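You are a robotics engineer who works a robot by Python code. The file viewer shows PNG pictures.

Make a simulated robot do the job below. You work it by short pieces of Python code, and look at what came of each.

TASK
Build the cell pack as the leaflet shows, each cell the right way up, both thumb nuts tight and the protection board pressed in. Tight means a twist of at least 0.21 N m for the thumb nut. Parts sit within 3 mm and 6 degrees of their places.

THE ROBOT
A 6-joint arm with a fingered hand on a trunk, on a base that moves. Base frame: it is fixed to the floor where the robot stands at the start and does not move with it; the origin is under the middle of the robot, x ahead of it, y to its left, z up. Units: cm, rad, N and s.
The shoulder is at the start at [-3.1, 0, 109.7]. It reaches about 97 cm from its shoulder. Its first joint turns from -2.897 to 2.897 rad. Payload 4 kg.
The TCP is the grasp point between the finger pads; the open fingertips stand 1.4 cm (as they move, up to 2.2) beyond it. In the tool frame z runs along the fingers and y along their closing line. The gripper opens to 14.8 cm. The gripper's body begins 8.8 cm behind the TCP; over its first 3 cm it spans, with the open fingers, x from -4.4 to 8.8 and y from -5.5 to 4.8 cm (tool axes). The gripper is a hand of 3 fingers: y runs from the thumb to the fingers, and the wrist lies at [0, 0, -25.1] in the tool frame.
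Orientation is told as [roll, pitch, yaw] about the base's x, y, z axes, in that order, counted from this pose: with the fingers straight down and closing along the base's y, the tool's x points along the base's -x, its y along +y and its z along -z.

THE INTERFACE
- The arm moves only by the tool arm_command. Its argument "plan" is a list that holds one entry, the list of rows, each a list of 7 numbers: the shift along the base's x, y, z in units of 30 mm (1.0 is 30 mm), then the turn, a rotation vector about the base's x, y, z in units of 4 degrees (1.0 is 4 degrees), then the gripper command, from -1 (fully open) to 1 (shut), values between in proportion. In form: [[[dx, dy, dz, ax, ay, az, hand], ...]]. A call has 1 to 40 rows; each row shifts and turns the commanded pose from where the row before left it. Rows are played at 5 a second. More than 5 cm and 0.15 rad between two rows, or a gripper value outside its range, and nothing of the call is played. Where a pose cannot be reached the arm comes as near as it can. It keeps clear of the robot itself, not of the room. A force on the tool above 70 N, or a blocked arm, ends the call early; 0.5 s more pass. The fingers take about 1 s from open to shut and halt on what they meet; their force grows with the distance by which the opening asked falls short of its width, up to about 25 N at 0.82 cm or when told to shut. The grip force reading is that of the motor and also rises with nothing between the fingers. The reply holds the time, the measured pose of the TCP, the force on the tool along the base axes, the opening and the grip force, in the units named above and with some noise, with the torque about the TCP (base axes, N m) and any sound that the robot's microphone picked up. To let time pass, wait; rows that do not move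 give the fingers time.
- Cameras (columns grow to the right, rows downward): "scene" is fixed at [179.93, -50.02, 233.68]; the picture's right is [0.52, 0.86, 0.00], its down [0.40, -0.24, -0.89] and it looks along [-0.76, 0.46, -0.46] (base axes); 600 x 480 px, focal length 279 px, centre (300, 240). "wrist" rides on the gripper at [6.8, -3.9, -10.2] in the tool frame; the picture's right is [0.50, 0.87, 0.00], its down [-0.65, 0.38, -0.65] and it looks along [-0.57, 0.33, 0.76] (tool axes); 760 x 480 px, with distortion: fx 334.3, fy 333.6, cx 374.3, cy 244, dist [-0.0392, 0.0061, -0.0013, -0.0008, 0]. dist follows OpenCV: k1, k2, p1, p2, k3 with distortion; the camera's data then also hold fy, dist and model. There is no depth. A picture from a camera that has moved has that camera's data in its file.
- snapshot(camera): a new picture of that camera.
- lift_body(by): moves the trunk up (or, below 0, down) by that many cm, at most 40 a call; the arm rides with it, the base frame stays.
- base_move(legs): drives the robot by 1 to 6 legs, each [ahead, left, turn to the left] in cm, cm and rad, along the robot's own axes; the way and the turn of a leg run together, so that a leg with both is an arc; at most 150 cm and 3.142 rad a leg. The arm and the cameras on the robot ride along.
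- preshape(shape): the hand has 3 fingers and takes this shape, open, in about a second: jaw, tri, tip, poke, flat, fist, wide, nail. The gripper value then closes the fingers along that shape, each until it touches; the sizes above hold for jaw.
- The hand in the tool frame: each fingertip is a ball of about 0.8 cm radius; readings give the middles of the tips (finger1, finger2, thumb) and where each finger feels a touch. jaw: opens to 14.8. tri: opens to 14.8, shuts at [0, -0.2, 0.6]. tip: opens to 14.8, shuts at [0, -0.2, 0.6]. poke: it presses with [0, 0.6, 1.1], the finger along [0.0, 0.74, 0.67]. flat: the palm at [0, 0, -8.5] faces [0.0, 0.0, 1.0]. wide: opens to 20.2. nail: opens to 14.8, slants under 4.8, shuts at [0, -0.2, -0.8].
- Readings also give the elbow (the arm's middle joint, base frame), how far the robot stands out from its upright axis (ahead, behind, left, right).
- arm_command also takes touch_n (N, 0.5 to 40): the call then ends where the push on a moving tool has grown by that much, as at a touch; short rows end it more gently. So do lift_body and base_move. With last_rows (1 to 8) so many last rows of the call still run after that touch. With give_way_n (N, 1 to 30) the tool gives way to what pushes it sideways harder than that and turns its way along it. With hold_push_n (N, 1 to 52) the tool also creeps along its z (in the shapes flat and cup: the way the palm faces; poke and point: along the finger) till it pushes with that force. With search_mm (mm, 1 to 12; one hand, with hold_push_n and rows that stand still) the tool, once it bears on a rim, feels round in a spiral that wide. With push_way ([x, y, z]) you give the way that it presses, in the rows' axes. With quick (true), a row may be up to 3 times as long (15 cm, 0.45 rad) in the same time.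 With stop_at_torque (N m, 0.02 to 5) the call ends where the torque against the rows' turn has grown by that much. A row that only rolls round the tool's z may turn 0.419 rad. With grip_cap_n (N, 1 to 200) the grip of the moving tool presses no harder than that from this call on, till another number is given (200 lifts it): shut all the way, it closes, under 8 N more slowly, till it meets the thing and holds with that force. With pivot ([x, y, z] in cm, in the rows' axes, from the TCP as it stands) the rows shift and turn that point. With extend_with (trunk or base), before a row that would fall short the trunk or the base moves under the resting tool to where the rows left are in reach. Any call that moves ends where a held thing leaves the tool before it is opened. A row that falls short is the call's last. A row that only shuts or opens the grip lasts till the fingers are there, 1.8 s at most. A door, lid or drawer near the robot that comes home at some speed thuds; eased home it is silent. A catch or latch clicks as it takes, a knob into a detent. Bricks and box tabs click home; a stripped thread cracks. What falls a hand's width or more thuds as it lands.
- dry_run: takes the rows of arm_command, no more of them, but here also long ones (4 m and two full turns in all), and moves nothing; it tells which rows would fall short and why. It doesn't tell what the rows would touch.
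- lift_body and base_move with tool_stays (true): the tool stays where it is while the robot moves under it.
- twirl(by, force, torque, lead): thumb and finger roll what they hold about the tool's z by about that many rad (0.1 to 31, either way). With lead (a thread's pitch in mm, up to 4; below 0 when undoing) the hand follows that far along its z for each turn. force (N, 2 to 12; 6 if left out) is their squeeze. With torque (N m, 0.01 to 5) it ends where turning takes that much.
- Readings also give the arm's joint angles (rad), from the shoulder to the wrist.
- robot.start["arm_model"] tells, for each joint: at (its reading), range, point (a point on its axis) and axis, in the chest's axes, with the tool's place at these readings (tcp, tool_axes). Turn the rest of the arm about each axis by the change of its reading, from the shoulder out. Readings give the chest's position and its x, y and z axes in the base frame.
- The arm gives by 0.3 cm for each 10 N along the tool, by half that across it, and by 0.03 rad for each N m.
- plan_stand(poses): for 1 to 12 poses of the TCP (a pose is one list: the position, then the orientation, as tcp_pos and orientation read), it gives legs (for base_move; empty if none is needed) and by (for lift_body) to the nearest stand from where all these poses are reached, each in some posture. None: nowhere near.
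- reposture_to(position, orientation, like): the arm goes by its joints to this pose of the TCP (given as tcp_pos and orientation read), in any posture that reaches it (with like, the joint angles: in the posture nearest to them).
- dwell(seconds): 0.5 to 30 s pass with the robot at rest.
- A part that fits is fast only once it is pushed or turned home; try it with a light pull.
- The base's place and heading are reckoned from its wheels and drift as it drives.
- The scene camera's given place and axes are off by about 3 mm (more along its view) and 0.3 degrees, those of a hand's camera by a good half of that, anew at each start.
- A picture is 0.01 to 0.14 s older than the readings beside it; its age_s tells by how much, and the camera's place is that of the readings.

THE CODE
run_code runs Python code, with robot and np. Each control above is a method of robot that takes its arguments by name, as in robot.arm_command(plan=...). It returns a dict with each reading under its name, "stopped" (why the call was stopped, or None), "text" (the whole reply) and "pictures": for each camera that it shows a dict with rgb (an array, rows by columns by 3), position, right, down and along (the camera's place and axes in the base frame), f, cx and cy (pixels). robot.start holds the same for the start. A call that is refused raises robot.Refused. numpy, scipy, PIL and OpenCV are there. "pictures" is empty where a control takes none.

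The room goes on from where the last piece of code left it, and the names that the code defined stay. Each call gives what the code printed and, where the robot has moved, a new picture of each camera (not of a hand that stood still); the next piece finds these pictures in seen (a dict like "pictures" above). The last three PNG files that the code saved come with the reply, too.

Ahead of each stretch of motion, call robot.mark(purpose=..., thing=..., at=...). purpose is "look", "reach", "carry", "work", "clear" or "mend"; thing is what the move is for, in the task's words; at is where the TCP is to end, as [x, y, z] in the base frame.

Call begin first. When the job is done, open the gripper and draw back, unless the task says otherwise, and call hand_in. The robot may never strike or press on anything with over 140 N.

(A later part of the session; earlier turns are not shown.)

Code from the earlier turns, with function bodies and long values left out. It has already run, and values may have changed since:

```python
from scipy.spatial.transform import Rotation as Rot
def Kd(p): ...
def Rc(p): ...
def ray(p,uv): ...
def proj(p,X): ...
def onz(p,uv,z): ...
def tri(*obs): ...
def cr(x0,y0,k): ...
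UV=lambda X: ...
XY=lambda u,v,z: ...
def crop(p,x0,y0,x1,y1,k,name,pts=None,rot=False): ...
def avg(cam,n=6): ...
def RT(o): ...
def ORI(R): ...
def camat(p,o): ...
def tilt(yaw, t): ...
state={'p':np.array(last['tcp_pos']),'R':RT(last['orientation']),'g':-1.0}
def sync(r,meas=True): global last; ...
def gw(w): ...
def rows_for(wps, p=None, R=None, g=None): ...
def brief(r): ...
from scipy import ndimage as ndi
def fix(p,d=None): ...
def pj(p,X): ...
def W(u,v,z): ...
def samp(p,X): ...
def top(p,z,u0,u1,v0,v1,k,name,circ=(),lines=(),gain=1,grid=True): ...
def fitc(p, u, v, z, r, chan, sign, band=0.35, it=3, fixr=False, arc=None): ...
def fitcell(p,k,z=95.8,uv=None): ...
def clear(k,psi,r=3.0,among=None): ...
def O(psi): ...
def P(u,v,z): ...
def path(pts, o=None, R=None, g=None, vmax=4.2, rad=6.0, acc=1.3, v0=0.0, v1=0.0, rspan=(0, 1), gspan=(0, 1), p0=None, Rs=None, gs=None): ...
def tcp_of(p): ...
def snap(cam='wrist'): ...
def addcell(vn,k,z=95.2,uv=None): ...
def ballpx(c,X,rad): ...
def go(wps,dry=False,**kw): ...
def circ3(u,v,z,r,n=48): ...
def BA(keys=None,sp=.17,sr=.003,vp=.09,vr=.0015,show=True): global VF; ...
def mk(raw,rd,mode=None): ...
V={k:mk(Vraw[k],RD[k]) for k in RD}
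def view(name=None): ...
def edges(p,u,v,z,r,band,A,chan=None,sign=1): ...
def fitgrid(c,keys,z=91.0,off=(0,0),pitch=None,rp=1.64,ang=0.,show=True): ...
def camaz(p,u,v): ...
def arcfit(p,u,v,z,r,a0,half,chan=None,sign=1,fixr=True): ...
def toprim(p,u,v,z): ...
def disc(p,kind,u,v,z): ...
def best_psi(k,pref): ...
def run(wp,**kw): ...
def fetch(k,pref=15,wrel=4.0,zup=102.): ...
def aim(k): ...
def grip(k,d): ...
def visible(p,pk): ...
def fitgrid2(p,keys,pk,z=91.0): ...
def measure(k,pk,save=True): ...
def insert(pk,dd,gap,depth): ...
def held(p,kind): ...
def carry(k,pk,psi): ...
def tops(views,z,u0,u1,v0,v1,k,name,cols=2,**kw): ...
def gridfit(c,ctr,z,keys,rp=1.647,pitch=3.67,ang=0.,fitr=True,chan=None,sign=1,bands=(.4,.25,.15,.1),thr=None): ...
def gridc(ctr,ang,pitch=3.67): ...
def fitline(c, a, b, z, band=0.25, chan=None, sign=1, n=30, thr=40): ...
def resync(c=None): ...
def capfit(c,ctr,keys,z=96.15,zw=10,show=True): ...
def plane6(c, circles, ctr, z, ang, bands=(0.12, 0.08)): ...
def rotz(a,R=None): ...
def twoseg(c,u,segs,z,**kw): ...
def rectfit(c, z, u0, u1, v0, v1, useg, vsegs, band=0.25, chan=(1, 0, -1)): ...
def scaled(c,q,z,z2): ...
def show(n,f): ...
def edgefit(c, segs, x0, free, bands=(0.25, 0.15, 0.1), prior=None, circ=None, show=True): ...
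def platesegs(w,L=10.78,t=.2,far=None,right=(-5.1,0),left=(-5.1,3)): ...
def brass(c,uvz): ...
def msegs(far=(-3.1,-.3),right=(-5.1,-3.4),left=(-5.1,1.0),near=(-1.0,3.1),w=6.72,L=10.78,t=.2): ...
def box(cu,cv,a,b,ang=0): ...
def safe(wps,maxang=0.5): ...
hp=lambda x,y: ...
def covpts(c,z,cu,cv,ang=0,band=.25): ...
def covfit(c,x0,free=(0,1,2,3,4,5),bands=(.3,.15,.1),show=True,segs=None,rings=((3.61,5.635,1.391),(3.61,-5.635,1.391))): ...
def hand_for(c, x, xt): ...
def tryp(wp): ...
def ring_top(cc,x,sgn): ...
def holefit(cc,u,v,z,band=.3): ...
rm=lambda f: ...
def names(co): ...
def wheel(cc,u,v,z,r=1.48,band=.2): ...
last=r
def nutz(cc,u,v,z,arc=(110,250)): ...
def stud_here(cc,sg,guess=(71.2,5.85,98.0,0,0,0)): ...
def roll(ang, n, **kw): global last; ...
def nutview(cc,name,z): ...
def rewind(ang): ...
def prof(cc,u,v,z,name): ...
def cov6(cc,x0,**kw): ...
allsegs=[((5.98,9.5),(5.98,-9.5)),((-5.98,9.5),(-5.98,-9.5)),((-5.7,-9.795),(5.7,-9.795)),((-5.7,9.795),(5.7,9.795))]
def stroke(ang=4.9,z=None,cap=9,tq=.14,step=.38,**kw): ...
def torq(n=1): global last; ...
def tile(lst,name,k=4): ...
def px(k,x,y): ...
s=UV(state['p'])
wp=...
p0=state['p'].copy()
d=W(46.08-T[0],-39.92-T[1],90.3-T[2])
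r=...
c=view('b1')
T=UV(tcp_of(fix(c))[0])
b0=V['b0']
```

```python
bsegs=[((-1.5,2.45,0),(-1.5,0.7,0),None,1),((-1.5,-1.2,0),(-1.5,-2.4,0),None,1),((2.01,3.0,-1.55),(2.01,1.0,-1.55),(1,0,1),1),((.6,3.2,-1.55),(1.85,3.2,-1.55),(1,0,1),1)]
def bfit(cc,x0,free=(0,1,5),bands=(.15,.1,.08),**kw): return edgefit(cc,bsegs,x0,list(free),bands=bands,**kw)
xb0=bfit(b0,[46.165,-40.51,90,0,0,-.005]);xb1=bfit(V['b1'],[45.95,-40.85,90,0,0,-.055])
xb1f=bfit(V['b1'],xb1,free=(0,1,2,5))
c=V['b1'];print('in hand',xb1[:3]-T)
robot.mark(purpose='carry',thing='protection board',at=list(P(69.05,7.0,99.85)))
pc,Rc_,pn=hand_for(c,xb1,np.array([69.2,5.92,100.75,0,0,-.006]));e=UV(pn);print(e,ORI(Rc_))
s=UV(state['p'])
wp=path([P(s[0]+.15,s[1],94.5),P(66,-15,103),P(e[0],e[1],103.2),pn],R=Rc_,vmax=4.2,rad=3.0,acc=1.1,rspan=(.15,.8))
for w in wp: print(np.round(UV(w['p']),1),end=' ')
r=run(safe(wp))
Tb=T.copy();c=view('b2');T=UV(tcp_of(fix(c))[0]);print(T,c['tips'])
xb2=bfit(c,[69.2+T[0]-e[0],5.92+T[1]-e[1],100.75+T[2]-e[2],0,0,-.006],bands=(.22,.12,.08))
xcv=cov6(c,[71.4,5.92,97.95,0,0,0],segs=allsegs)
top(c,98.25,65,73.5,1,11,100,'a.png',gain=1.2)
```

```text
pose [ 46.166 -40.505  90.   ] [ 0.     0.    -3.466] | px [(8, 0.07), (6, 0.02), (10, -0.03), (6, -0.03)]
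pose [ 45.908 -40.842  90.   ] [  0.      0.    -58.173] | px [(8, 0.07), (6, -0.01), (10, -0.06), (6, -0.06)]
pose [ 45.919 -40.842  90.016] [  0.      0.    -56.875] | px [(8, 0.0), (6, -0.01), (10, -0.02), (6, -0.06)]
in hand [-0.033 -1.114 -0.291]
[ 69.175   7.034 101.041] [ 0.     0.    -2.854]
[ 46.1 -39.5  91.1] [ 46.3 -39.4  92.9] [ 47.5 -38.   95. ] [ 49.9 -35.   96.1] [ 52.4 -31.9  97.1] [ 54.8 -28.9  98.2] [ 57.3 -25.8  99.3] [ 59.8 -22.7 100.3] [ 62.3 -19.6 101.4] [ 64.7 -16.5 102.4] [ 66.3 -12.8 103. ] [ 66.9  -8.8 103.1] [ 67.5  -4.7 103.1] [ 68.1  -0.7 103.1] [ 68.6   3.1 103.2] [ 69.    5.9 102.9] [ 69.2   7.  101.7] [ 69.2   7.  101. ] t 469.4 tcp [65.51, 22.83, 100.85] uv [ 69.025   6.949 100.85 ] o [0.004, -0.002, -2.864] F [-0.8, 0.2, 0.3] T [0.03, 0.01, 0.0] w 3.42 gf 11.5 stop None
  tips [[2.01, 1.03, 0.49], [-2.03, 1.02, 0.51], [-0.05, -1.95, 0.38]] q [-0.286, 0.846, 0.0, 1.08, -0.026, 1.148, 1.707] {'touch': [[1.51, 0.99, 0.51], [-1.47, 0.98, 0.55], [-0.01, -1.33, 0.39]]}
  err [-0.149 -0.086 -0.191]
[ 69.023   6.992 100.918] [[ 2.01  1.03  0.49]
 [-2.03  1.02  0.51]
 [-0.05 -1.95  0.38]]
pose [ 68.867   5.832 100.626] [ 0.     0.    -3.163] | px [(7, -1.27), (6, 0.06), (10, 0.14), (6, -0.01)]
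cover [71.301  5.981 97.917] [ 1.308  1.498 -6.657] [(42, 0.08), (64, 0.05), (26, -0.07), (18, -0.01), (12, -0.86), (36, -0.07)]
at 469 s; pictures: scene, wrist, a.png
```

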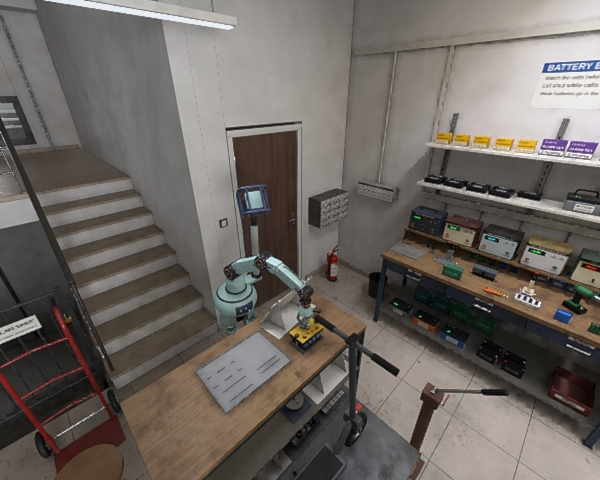

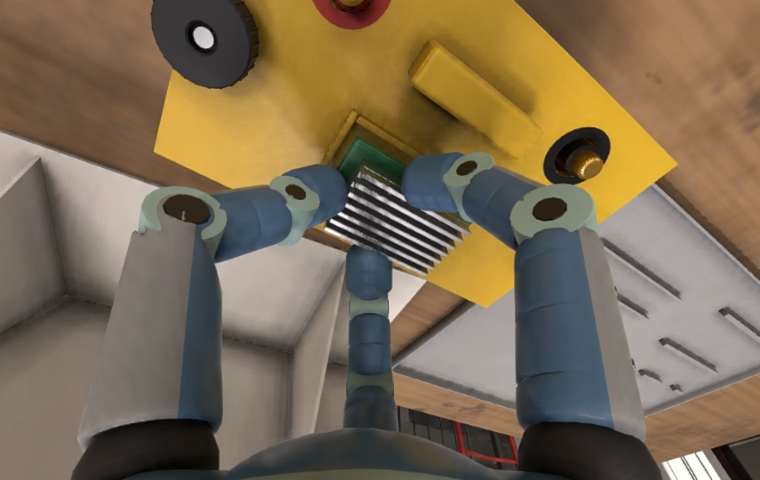

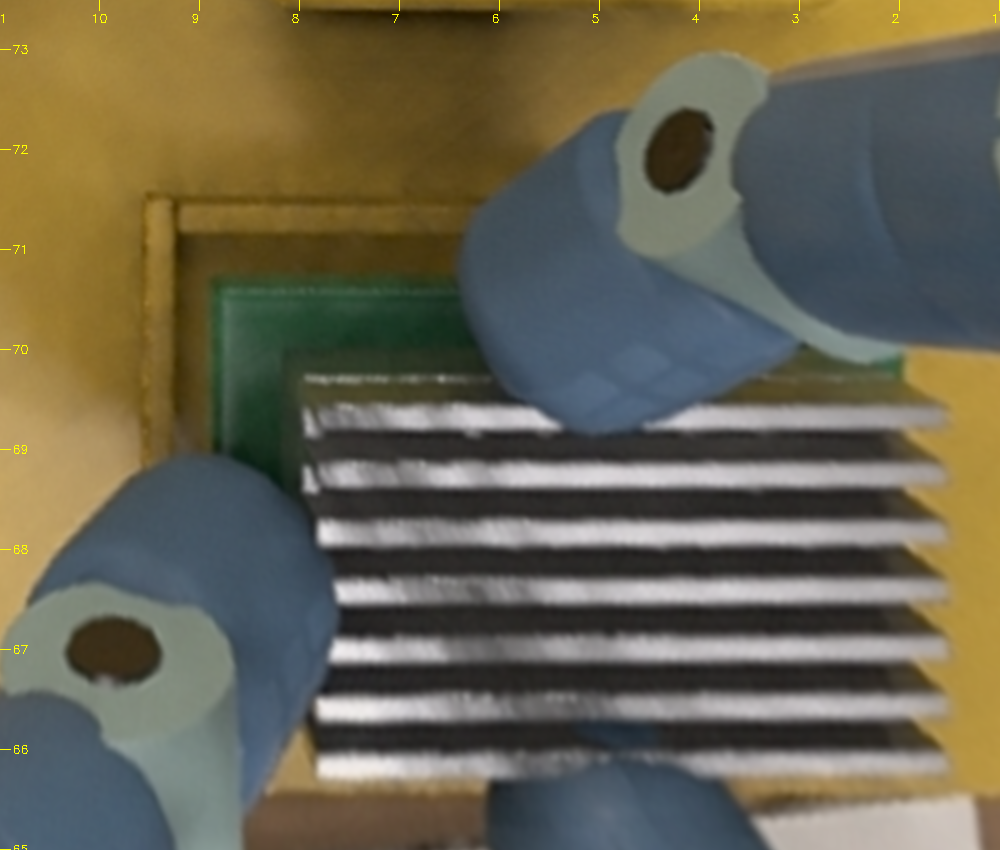

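```python
def gaps(cc,zb,cu,cv,ru,rv):
    o={}
    o['pcb far']=fitline(cc,(cu+2.01,cv+2.9),(cu+2.01,cv+1.0),zb,band=.12,chan=(1,0,0),sign=1,thr=15)
    o['pcb left']=fitline(cc,(cu+.5,cv+3.2),(cu+1.85,cv+3.2),zb,band=.12,chan=(1,0,0),sign=1,thr=15)
    o['fin1']=fitline(cc,(cu-1.5,cv+2.4),(cu-1.5,cv+1.1),zb+1.55,band=.1,chan=(0,0,1),sign=1,thr=15)
    o['fin2']=fitline(cc,(cu-1.5,cv-1.3),(cu-1.5,cv-2.4),zb+1.55,band=.1,chan=(0,0,1),sign=1,thr=15)
    try:
        o['rim far']=fitline(cc,(ru+2.085,rv+3.0),(ru+2.085,rv+.6),98.23,band=.12,chan=(1,1,0),sign=1,thr=15)
        o['rim left']=fitline(cc,(ru+.1,rv+3.275),(ru+1.9,rv+3.275),98.23,band=.12,chan=(1,1,0),sign=1,thr=15)
    except Exception as e: print(e)
    for k,v in o.items(): print(k,np.round(v[0],3),round(v[1],4),v[2],round(v[3],3))
    return o
g2=gaps(c,T[2]-.291-1.55,69.05,5.83,69.09,5.98)
# same edges in the picture taken at the grasp, in the tool's frame
for k in ('b1','b2'):
    cc=V[k];Tp,Tr=tcp_of(fix(cc));print(k,cc['rgb'][128:150,356,0].tolist())
# recess size from the picture of the cover on the tray
c1=V['c1']
for nm_,A,B in [('far in',(68.67,-22),(68.67,-24)),('near in',(64.5,-28),(64.5,-22.2)),('left in',(64.8,-21.78),(68.4,-21.78))]:
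    print(nm_,fitline(c1,A,B,90.01,band=.1,chan=(1,1,0),sign=1,thr=10)[:3])
print('right in',fitline(V['c0'],(66.2,-28.42),(64.9,-28.42),90.03,band=.1,chan=(1,1,0),sign=1,thr=10)[:3],'left in',fitline(V['c0'],(64.8,-21.83),(68.4,-21.83),90.03,band=.1,chan=(1,1,0),sign=1,thr=10)[:3])
```

```text
pcb far [71.071  7.78 ] 0.0095 30 0.009
pcb left [70.225  9.029] 0.0098 30 0.002
fin1 [67.567  7.58 ] 0.0117 30 0.005
fin2 [67.594  3.98 ] 0.0098 30 0.005
rim far [71.169  7.78 ] -0.0032 30 0.003
rim left [70.09   9.271] -0.01 30 0.003
b1 [88, 85, 84, 83, 81, 78, 76, 59, 35, 25, 23, 29, 39, 46, 63, 65, 61, 49, 41, 37, 35, 33]
b2 [58, 60, 63, 66, 69, 71, 70, 61, 49, 42, 36, 35, 39, 48, 63, 67, 67, 60, 55, 51, 47, 49]
far in (array([ 68.689, -23.   ]), np.float64(0.00319200898187178), 30)
near in (array([ 64.496, -25.1  ]), np.float64(-0.0031979168321344576), 30)
left in (array([ 66.6  , -21.755]), np.float64(-0.0005512266688760576), 30)
right in (array([ 65.55 , -28.407]), np.float64(-0.004872437851293238), 30) left in (array([ 66.6  , -21.798]), np.float64(-0.0007758251760127613), 30)
at 469 s; pictures: none, as the robot has not moved
```

```python
p0=state['p'].copy();d=W(0,.15,0);Rn=Rot.from_rotvec([0,0,-.015]).as_matrix()@state['R']
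r=run(safe([dict(p=p0+d+[0,0,-.2],R=Rn)]+[dict(p=p0+d+[0,0,-z]) for z in (.45,.65,.82,.98,1.13,1.28)]),touch_n=3)
if r['stopped']: sync(r)
print([l for l in r['text'].split('\n') if 'ound' in l or 'click' in l])
c=view('b3');T=UV(tcp_of(fix(c))[0]);print(T,c['tips'])
xcv=cov6(c,[71.3,5.98,97.92,0,0,0],segs=allsegs)
g3=gaps(c,T[2]-.291-1.55,T[0]+.04,T[1]-1.17,xcv[0]-2.24,xcv[1])
top(c,98.25,65,73.5,1,11,100,'a.png',gain=1.2)
```

```text
t 471.6 tcp [65.64, 22.87, 99.82] uv [69.161  6.958 99.82 ] o [0.002, -0.001, -2.882] F [-0.7, -0.4, -3.1] T [0.01, -0.04, 0.0] w 3.39 gf 13.5 stop stopped in row 7: the force on the tool changed by as much as was asked; the commanded pose now lies on the row's line, as far along as the tool got
  tips [[1.94, 1.0, 0.38], [-1.95, 0.92, 0.39], [-0.05, -1.95, 0.38]] q [-0.288, 0.859, 0.0, 1.089, -0.026, 1.127, 1.726] {'touch': [[1.48, 0.9, 0.32], [-1.55, 1.01, 0.39], [0.04, -1.38, 0.48]], 'heard': 'snap'}
  err [0. 0. 0.]
[]
[69.139  7.008 99.851] [[ 1.94  1.    0.38]
 [-1.95  0.92  0.39]
 [-0.05 -1.95  0.38]]
cover [71.389  5.878 97.873] [ 3.678  1.606 -7.912] [(43, 0.07), (53, -0.02), (25, -0.01), (19, 0.0), (14, -0.83), (29, -0.09)]
pcb far [71.179  7.788] -0.0053 30 0.002
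pcb left [70.354  9.131] -0.0117 30 0.001
fin1 [67.709  7.588] -0.0273 30 0.001
fin2 [67.626  3.988] -0.015 30 0.006
rim far [71.262  7.678] -0.011 30 0.004
rim left [70.149  9.173] -0.0173 30 0.003
at 472 s; pictures: scene, wrist, a.png
```

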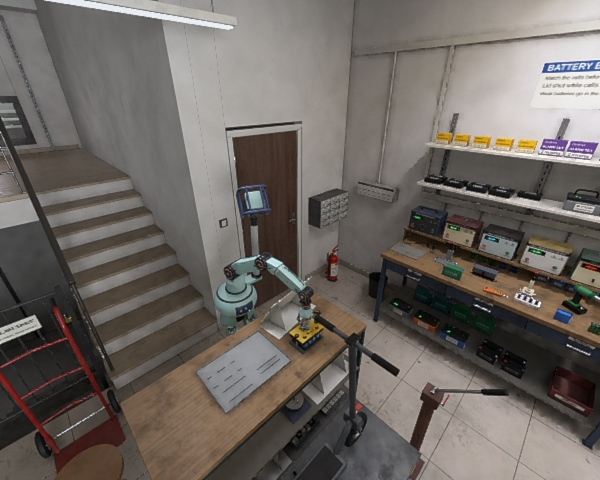

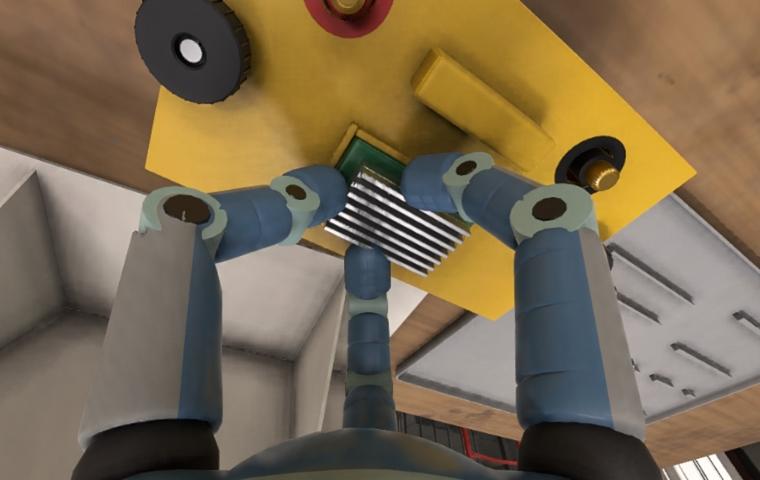

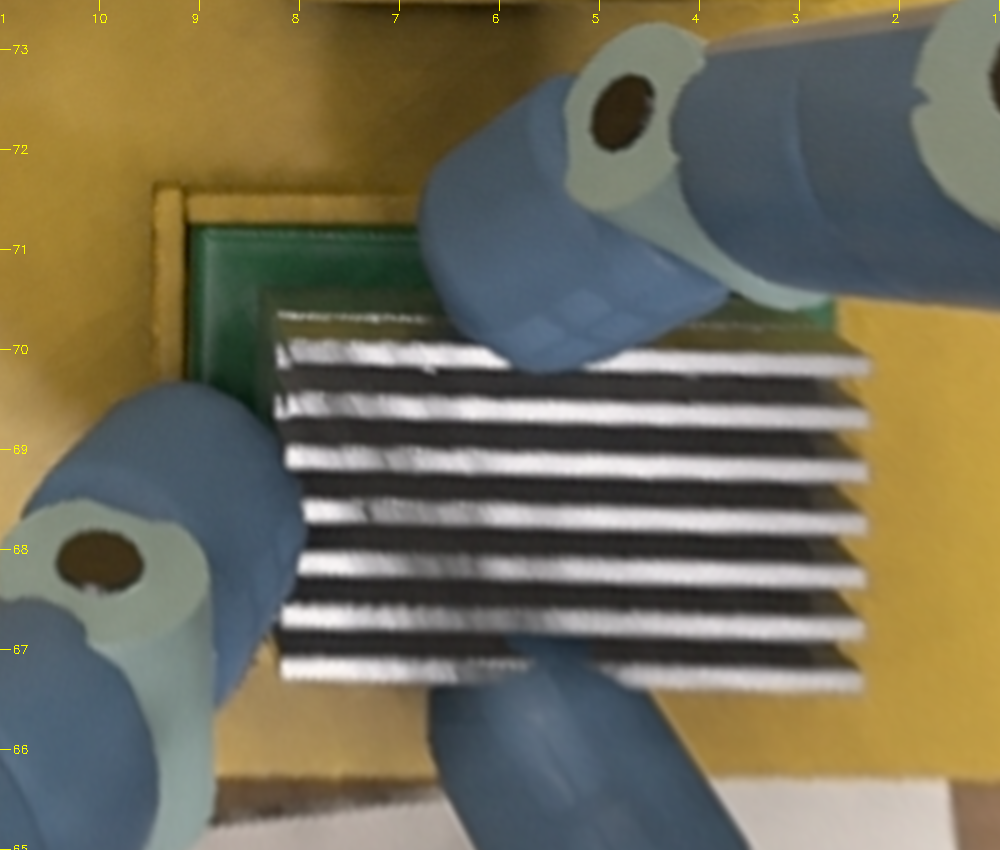

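```python
print(r['text'])
robot.mark(purpose='work',thing='protection board',at=list(P(69.16,6.96,99.6)))
r=go([dict(n=6)],hold_push_n=10,push_way=[0,0,-1]);sync(r)
print([l for l in r['text'].split('\n') if 'force' in l or 'heard' in l])
c=view('b4');T=UV(tcp_of(fix(c))[0]);print(T,c['tips'])
xcv=cov6(c,[71.35,5.9,97.9,0,0,0],segs=allsegs)
top(c,98.25,65,73.5,1,11,100,'a.png',gain=1.2)
```

```text
clock: 471.6
tcp_pos: [65.64, 22.87, 99.82]
orientation: [0.002, -0.001, -2.882]
ft_force: [-0.7, -0.4, -3.1]
ft_torque: [0.01, -0.04, 0.0]
width: 3.39
grip_force: 13.5
shape: tip
fingertips: [[1.94, 1.0, 0.38], [-1.95, 0.92, 0.39], [-0.05, -1.95, 0.38]]
touch: [[1.48, 0.9, 0.32], [-1.55, 1.01, 0.39], [0.04, -1.38, 0.48]]
joint angles: [-0.288, 0.859, 0.0, 1.089, -0.026, 1.127, 1.726]
elbow: [35.29, 9.62, 136.43]
joints allow a turn about the tool's z of: [1.222, -4.712]
trunk travel left (down, up): [-31.6, 0.1]
robot x, y, heading: [6.39, -2.03, 0.113]
stands out: [70.6, 26.0, 34.9, 26.0]
chest position: [2.88, -2.77, 117.08]
chest axes: [[0.9907, 0.1168, -0.0692], [-0.1171, 0.9931, 0.0], [0.0687, 0.0081, 0.9976]]
heard: snap
stops so far: 1
stopped in row 7: the force on the tool changed by as much as was asked; the commanded pose now lies on the row's line, as far along as the tool got
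t 473.0 tcp [65.56, 23.15, 99.85] uv [69.148  7.249 99.85 ] o [0.006, 0.005, -2.881] F [-2.9, -2.3, 9.6] T [-0.13, -0.08, 0.03] w 3.4 gf 16.4 stop None
  tips [[1.94, 1.0, 0.38], [-1.95, 0.92, 0.39], [-0.05, -1.95, 0.38]] q [-0.29, 0.862, 0.0, 1.087, -0.03, 1.124, 1.73] {'touch': [[1.42, 1.04, 0.7], [-1.48, 1.04, 0.6], [-0.07, -1.31, 0.42]]}
  err [-0.013  0.291  0.03 ]
['ft_force: [-2.9, -2.3, 9.6]', 'mean force: [-1.19, -1.12, 8.55]', 'grip_force: 16.4']
[69.106  7.177 99.84 ] [[ 1.94  1.    0.38]
 [-1.95  0.92  0.39]
 [-0.05 -1.95  0.38]]
cover [71.35   6.006 97.919] [ 2.243  0.04  -7.731] [(43, 0.08), (50, -0.01), (25, -0.03), (19, 0.02), (14, -0.81), (29, 0.13)]
at 473 s; pictures: scene, wrist, a.png
```

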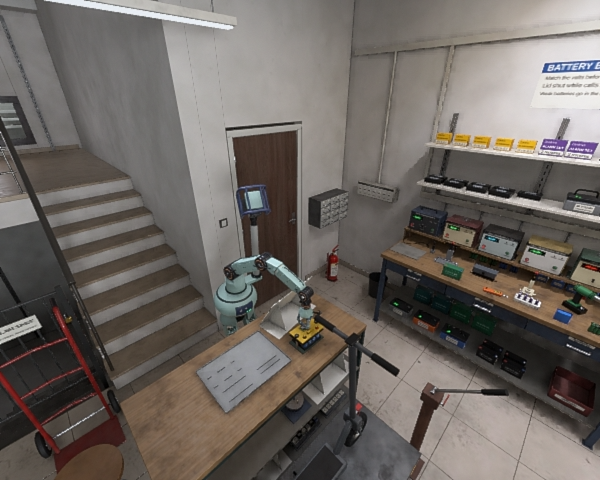

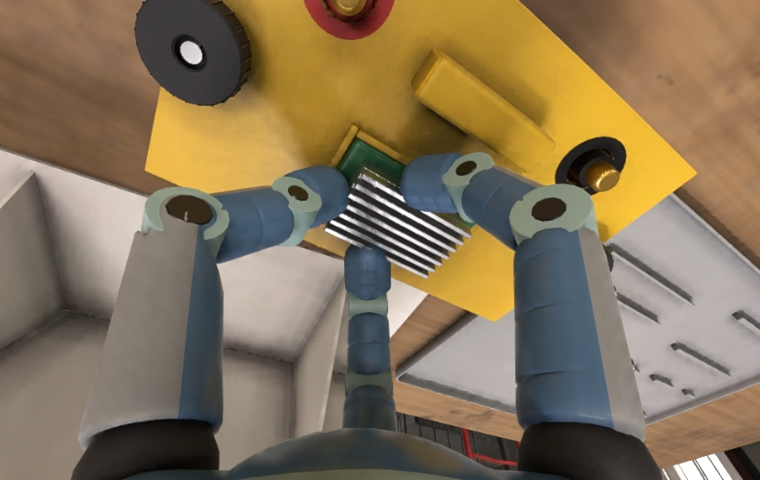

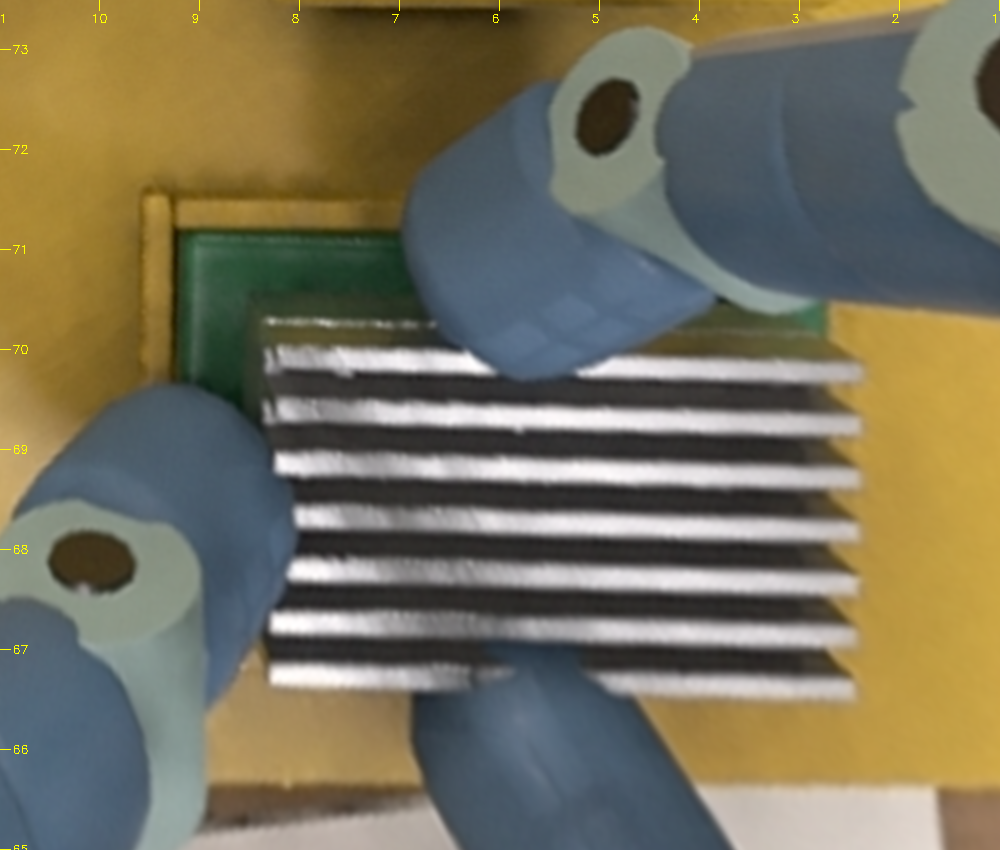

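```python
r=go([dict(n=5)],hold_push_n=4,push_way=[0,0,1]);sync(r)
print([l for l in r['text'].split('\n') if 'force' in l or 'heard' in l])
c=view('b5');T=UV(tcp_of(fix(c))[0]);print(T,c['tips'])
top(c,98.25,65,73.5,1,11,100,'a.png',gain=1.2)
```

```text
t 474.3 tcp [65.62, 23.08, 100.45] uv [ 69.19    7.166 100.45 ] o [0.004, -0.001, -2.882] F [0.6, 0.2, -0.5] T [0.02, -0.02, 0.01] w 3.29 gf 12.1 stop None
  tips [[2.09, 0.97, 0.45], [-2.04, 1.1, 0.39], [-0.05, -1.95, 0.38]] q [-0.288, 0.855, 0.0, 1.079, -0.024, 1.143, 1.726] {'touch': [[1.61, 1.0, 0.44], [-1.4, 1.03, 0.49], [-0.02, -1.32, 0.32]], 'heard': 'pop'}
  err [ 0.042 -0.082  0.6  ]
['ft_force: [0.6, 0.2, -0.5]', 'mean force: [-0.58, -0.23, -0.55]', 'grip_force: 12.1', 'heard: pop']
[ 69.136   7.155 100.524] [[ 2.09  0.97  0.45]
 [-2.04  1.1   0.39]
 [-0.05 -1.95  0.38]]
at 474 s; pictures: scene, wrist, a.png
```

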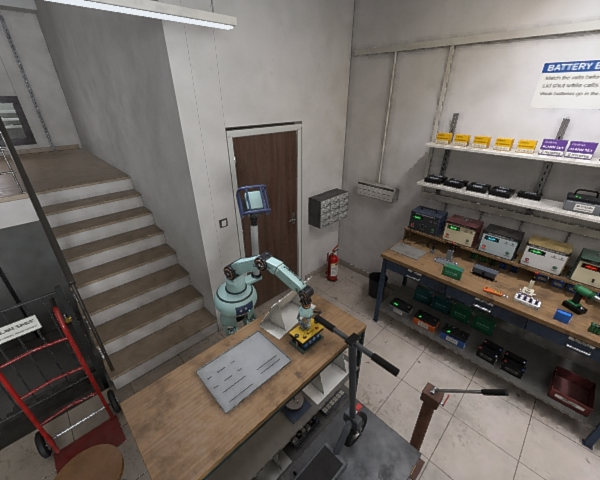

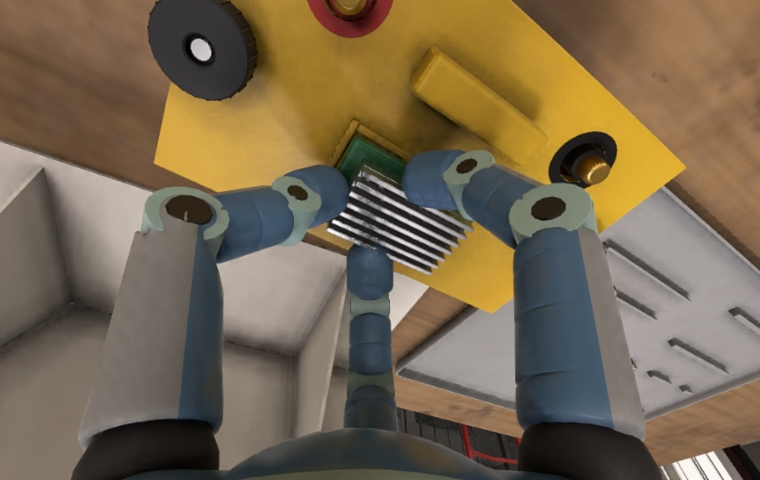

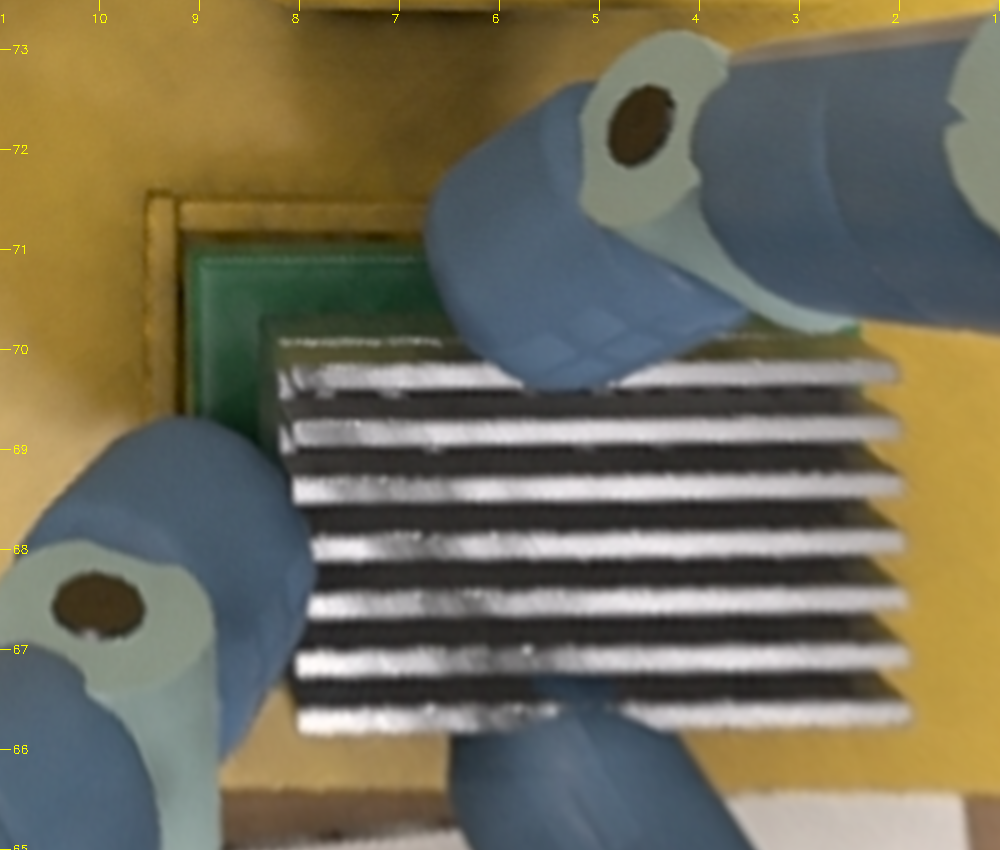

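```python
xcv=cov6(c,[71.35,5.98,97.9,0,0,0],segs=allsegs)
g5=gaps(c,T[2]-.291-1.55,T[0]+.02,T[1]-1.2,xcv[0]-2.24,xcv[1])
print('b4');c4_=V['b4'];T4=UV(tcp_of(fix(c4_))[0]);g4=gaps(c4_,97.95,69.11,5.99,69.11,6.0)
def fins(cc,z,cu,cv):
    # fin pitch and near/far edge, to get the top's height and tilt
    p=fix(cc);us=np.linspace(cu-1.9,cu+1.9,381);out=[]
    for v in (cv+1.7,cv-1.9):
        I=samp(p,W(us[:,None],v+np.linspace(-.25,.25,7)[None,:],z)).mean(1)[:,2];G=ndi.gaussian_filter1d(I,3,order=1)
        pk=[us[i] for i in range(5,376) if G[i]>1.5 and G[i]>=G[i-5:i+6].max()];out.append(np.round(pk,2))
    return out
for k,z in (('b2',100.627),('b3',99.56),('b4',99.55),('b5',100.23)): print(k,fins(V[k],z,69.1,5.9))
print('b0',fins(V['b0'],90,46.165,-40.5))
```

```text
cover [71.323  5.963 97.932] [ 1.214  1.265 -8.592] [(43, 0.05), (56, 0.0), (26, -0.04), (17, -0.03), (14, -0.96), (31, 0.08)]
pcb far [71.056  7.905] 0.0009 23 0.001
pcb left [70.331  9.153] 0.0195 30 0.001
fin1 [67.722  7.705] 0.0168 30 0.004
fin2 [67.743  4.105] 0.0006 30 0.0
rim far [71.184  7.763] -0.0082 30 0.003
rim left [70.083  9.244] -0.0088 30 0.004
b4
pcb far [71.102  7.94 ] -0.0078 30 0.001
pcb left [70.285  9.237] -0.0194 30 0.003
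fin1 [67.592  7.74 ] -0.029 30 0.003
fin2 [67.524  4.14 ] -0.0044 30 0.0
rim far [71.21  7.8 ] -0.0068 30 0.002
rim left [70.11   9.293] -0.0249 30 0.004
b2 [array([67.57, 68.03, 68.51, 68.98, 69.46, 69.94, 70.41, 70.78]), array([67.59, 68.05, 68.52, 68.99, 69.47, 69.94, 70.41, 70.79])]
b3 [array([67.71, 68.17, 68.64, 69.11, 69.58, 70.05, 70.52, 70.89]), array([67.62, 68.08, 68.55, 69.02, 69.49, 69.96, 70.43, 70.81])]
b4 [array([67.63, 68.09, 68.56, 69.04, 69.51, 69.98, 70.45, 70.82]), array([67.54, 68.  , 68.47, 68.94, 69.41, 69.88, 70.35, 70.74])]
b5 [array([67.25, 67.72, 68.2 , 68.69, 69.17, 69.66, 70.13, 70.61]), array([67.78, 68.25, 68.73, 69.22, 69.69, 70.17, 70.65])]
b0 [array([44.68, 45.14, 45.6 , 46.08, 46.56, 47.02, 47.48, 47.82]), array([44.68, 45.12, 45.6 , 46.06, 46.54, 47.  ])]
at 474 s; pictures: none, as the robot has not moved
```

```python
BL=(0,0,1)
def bsegs6():
    s=[]
    for i in range(7):
        u=-1.49+i*.4667
        s.append(((u,1.9 if 0<i<5 else 2.3,0),(u,1.1 if i in(0,6) else (.2 if i==5 else -.5),0),BL,1))
        s.append(((u,-1.3,0),(u,-2.4,0),BL,1))
    s+=[((2.01,3.0,-1.55),(2.01,1.0,-1.55),(1,0,0),1),((.6,3.2,-1.55),(1.85,3.2,-1.55),(1,0,0),1)]
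    return s
def ends(cc,x):
    # pixel places of the fins' right and left ends
    p=fix(cc);Tw=lambda Q:(lambda Y:W(Y[...,0],Y[...,1],Y[...,2]))(Q@Rot.from_rotvec(x[3:6]).as_matrix().T+x[:3]);out=[]
    for sg,idx in ((-1,range(7)),(1,(0,1))):
        for i in idx:
            u=-1.4+i*.4667;vs=sg*np.linspace(2.3,2.9,61);Q=np.stack([np.full(61,u),vs,0*vs],1);I=samp(p,Tw(Q))[:,2]
            G=ndi.gaussian_filter1d(I,2.5,order=1,mode='nearest');j=G.argmin()
            if G[j]<-1.5 and 2<j<58: out.append(((u,sg*2.59,0),pj(p,Tw(Q[j])),.7))
    return out
def b6(cc,x0,pcb=True):
    x=np.array(x0,float);S=bsegs6() if pcb else bsegs6()[:-2]
    for it in range(3):
        x=edgefit(cc,S,x,[0,1,2,3,4,5],bands=(.1,),circ=ends(cc,x),show=False)
    print(np.round(x[:3],3),np.round(x[3:]*1000,1),len(ends(cc,x)));return x
for k,x0,pcb in (('b2',[69.08,5.82,100.627,0,0,.009],1),('b2',[69.08,5.82,100.627,0,0,.009],0),('b3',[69.17,5.88,99.56,0,0,-.025],0),('b4',[69.09,6.0,99.55,0,0,-.025],0),('b5',[69.25,5.95,100.23,0,0,.014],1),('b5',[69.25,5.95,100.23,0,0,.014],0)):
    print(k,pcb,np.round(UV(tcp_of(fix(V[k]))[0]),2),end=' ');xx=b6(V[k],x0,pcb)
tile([('b1',(310,115,490,290)),('b5',(310,115,490,290))],'a.png',4)
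tile([('b2',(310,115,490,290)),('b4',(310,115,490,290))],'b.png',4)
```

```text
b2 1 [ 69.02   6.99 100.92] [ 69.053   5.811 100.576] [ 33.6  26.7 -17.5] 9
b2 0 [ 69.02   6.99 100.92] [ 69.078   5.871 100.616] [ 22.3  22.9 -10.7] 9
b3 0 [69.14  7.01 99.85] [69.156  5.887 99.552] [  1.7   6.8 -26.1] 9
b4 0 [69.11  7.18 99.84] [69.129  6.026 99.618] [  2.7   2.5 -27.7] 9
b5 1 [ 69.14   7.15 100.52] [ 69.404   5.978 100.418] [ 70.5  16.  -32.7] 9
b5 0 [ 69.14   7.15 100.52] [ 69.263   5.969 100.192] [16.1 54.2  2.5] 9
at 474 s; pictures: a.png, b.png
```

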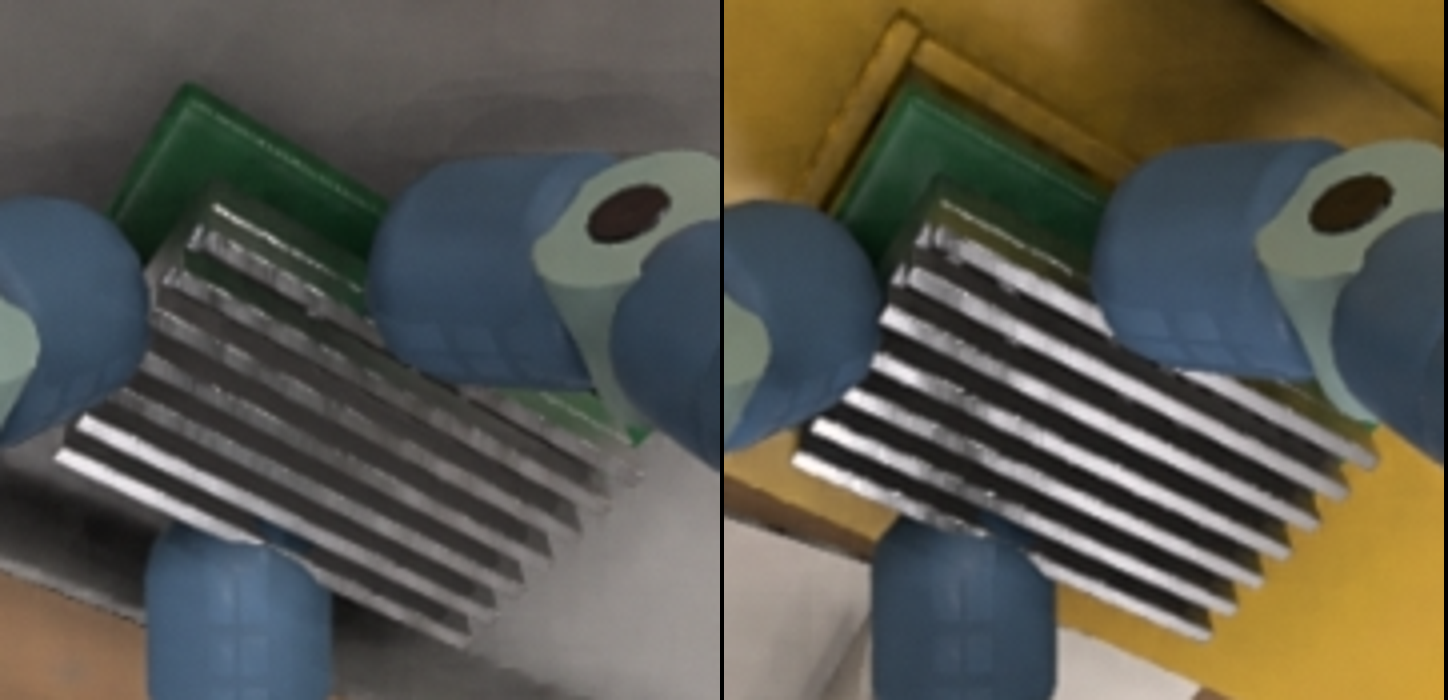

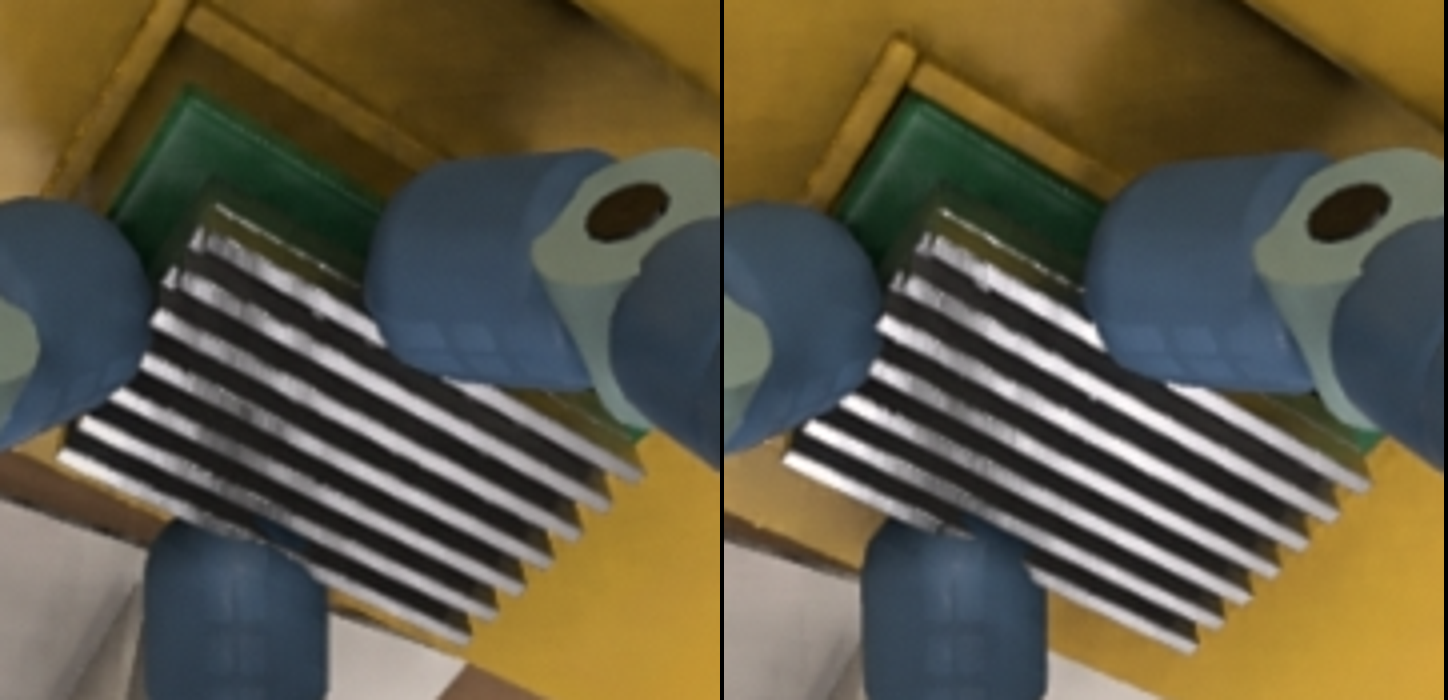

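```python
robot.mark(purpose='mend',thing='protection board',at=list(P(69.0,7.1,99.85)))
xb5=np.array([69.263,5.969,100.192,.006,.042,.003])
pc,Rc_,pn=hand_for(c,xb5,np.array([69.07,5.95,100.6,0,0,-.008]));print(UV(pc),ORI(Rc_))
mid=Rot.from_rotvec(.5*Rot.from_matrix(Rc_@state['R'].T).as_rotvec()).as_matrix()@state['R']
r=run(safe([dict(p=(state['p']+pc)/2+[0,0,.1],R=mid),dict(p=pc,R=Rc_)]))
c=view('b6');T=UV(tcp_of(fix(c))[0]);print(T,c['tips'])
xcv=cov6(c,[71.33,5.97,97.92,0,0,0],segs=allsegs)
dT=T-UV(pn)
xb6=b6(c,[69.07+dT[0],5.95+dT[1],100.6+dT[2],0,0,-.008],0)
g6=gaps(c,xb6[2]-1.55,xb6[0],xb6[1],xcv[0]-2.24,xcv[1])
top(c,98.25,65,73.5,1,11,100,'a.png',gain=1.2)
```

```text
[ 68.997   7.151 100.845] [ 0.011  0.041 -2.893]
t 475.0 tcp [65.39, 23.07, 100.85] uv [ 68.964   7.21  100.85 ] o [0.008, 0.04, -2.887] F [0.0, 0.2, 0.1] T [0.03, -0.02, 0.0] w 3.29 gf 11.5 stop None
  tips [[2.09, 0.97, 0.45], [-2.04, 1.1, 0.39], [-0.05, -1.95, 0.38]] q [-0.295, 0.812, 0.0, 1.152, -0.04, 1.073, 1.745] {'touch': [[1.57, 0.96, 0.55], [-1.43, 0.96, 0.52], [-0.01, -1.29, 0.39]]}
  err [-0.032  0.059  0.005]
[ 68.97    7.228 100.889] [[ 2.09  0.97  0.45]
 [-2.04  1.1   0.39]
 [-0.05 -1.95  0.38]]
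cover [71.448  6.    97.962] [ 1.502 -1.378 -7.007] [(42, 0.11), (57, 0.04), (25, -0.1), (16, -0.04), (13, -0.67), (36, -0.06)]
[ 69.117   6.043 100.59 ] [17.4 10.1 -5.1] 9
pcb far [71.11   7.993] 0.0024 30 0.002
pcb left [70.292  9.2  ] 0.004 30 0.002
fin1 [67.611  7.793] 0.0102 30 0.005
fin2 [67.636  4.193] 0.0068 30 0.003
rim far [71.308  7.8  ] -0.0047 30 0.005
rim left [70.208  9.28 ] -0.0087 30 0.005
at 475 s; pictures: scene, wrist, a.png
```

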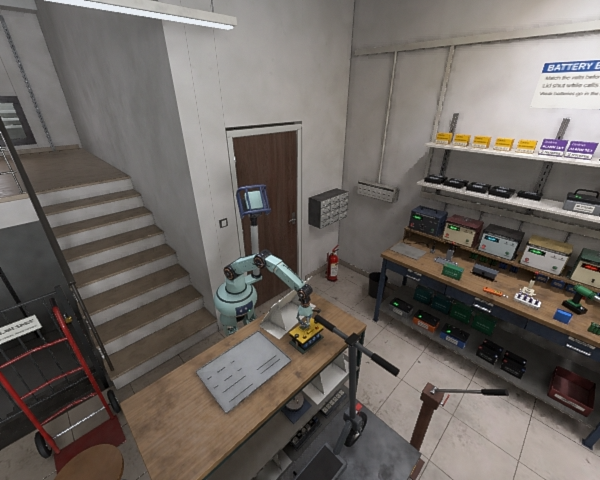

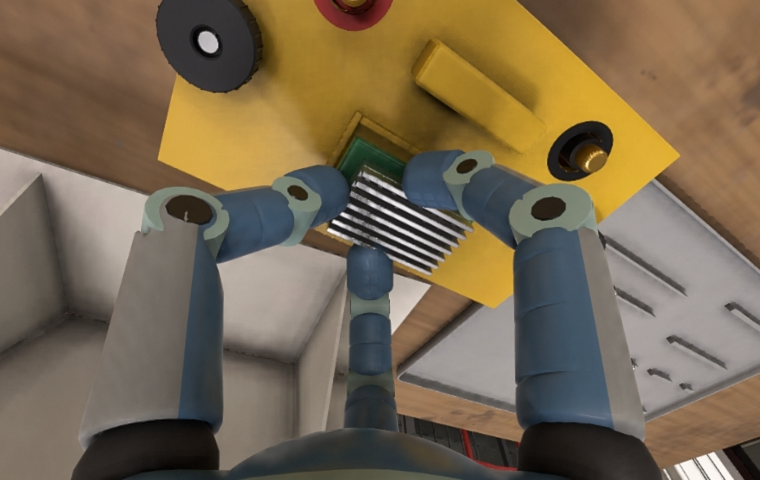

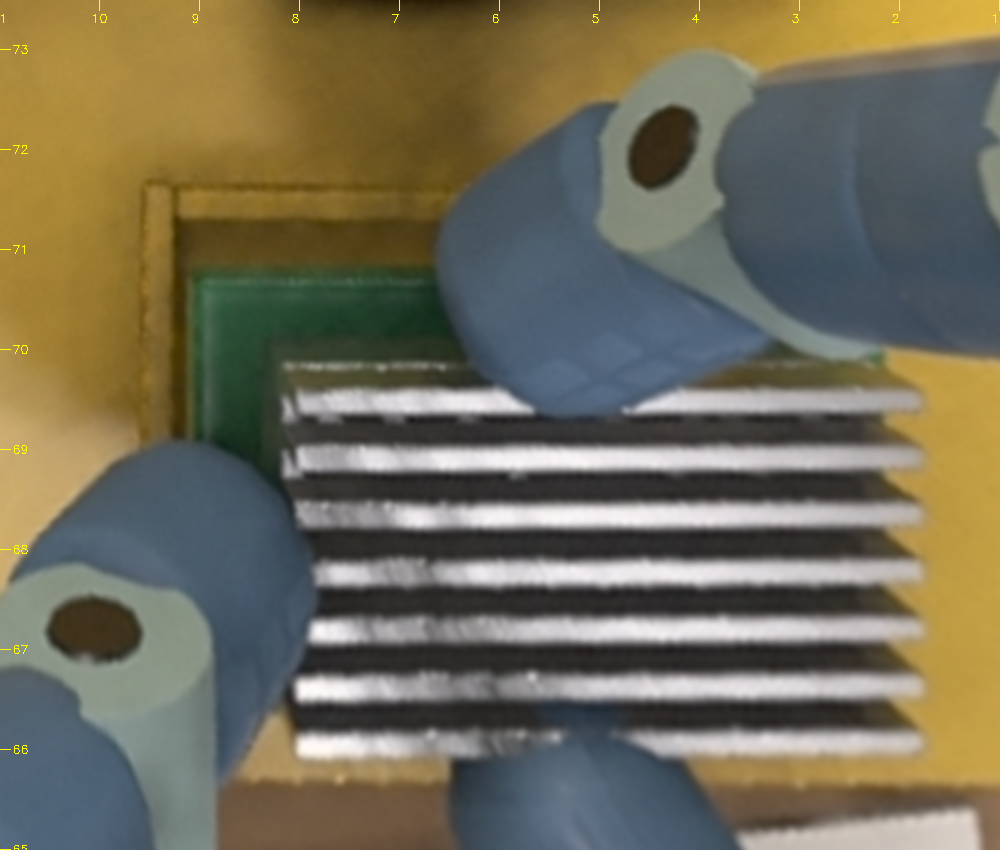

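```python
robot.mark(purpose='work',thing='protection board',at=list(P(69.05,7.2,99.75)))
p0=state['p'].copy();d=W(.09,-.01,0);Rn=Rot.from_rotvec([0,0,-.007]).as_matrix()@state['R']
r=run(safe([dict(p=p0+d+[0,0,-.2],R=Rn)]+[dict(p=p0+d+[0,0,-z]) for z in (.45,.65,.82,.95,1.07,1.17,1.27,1.36,1.44)]),touch_n=11)
if r['stopped']: sync(r)
print([l for l in r['text'].split('\n') if 'force' in l or 'heard' in l])
c=view('b7');T=UV(tcp_of(fix(c))[0]);print(T,c['tips'])
xcv=cov6(c,[71.4,5.98,97.92,0,0,0],segs=allsegs)
xb7=b6(c,[xcv[0]-2.24,xcv[1],99.58,0,0,-.01],0)
top(c,98.25,65,73.5,1,11,100,'a.png',gain=1.2)
```

```text
t 477.2 tcp [65.61, 23.15, 99.68] uv [69.197  7.237 99.68 ] o [0.009, 0.04, -2.896] F [0.2, 0.8, 8.6] T [-0.14, -0.01, 0.02] w 3.36 gf 16.1 stop None
  tips [[2.09, 0.97, 0.45], [-2.01, 0.87, 0.46], [0.02, -1.87, 0.35]] q [-0.295, 0.829, 0.0, 1.152, -0.044, 1.056, 1.758] {'touch': [[1.63, 0.99, 0.67], [-1.66, 0.88, 0.49], [0.03, -1.26, 0.38]], 'heard': 'snap'}
  err [0.11  0.096 0.275]
['ft_force: [0.2, 0.8, 8.6]', 'grip_force: 16.1', 'heard: snap']
[69.071  7.26  99.741] [[ 2.09  0.97  0.45]
 [-2.01  0.87  0.46]
 [ 0.02 -1.87  0.35]]
cover [71.38   6.055 97.814] [ 3.029  1.876 -7.602] [(43, 0.07), (52, 0.01), (25, -0.06), (19, 0.0), (15, -0.83), (31, 0.05)]
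[69.162  6.065 99.515] [  5.8   4.  -24.7] 9
at 477 s; pictures: scene, wrist, a.png
```

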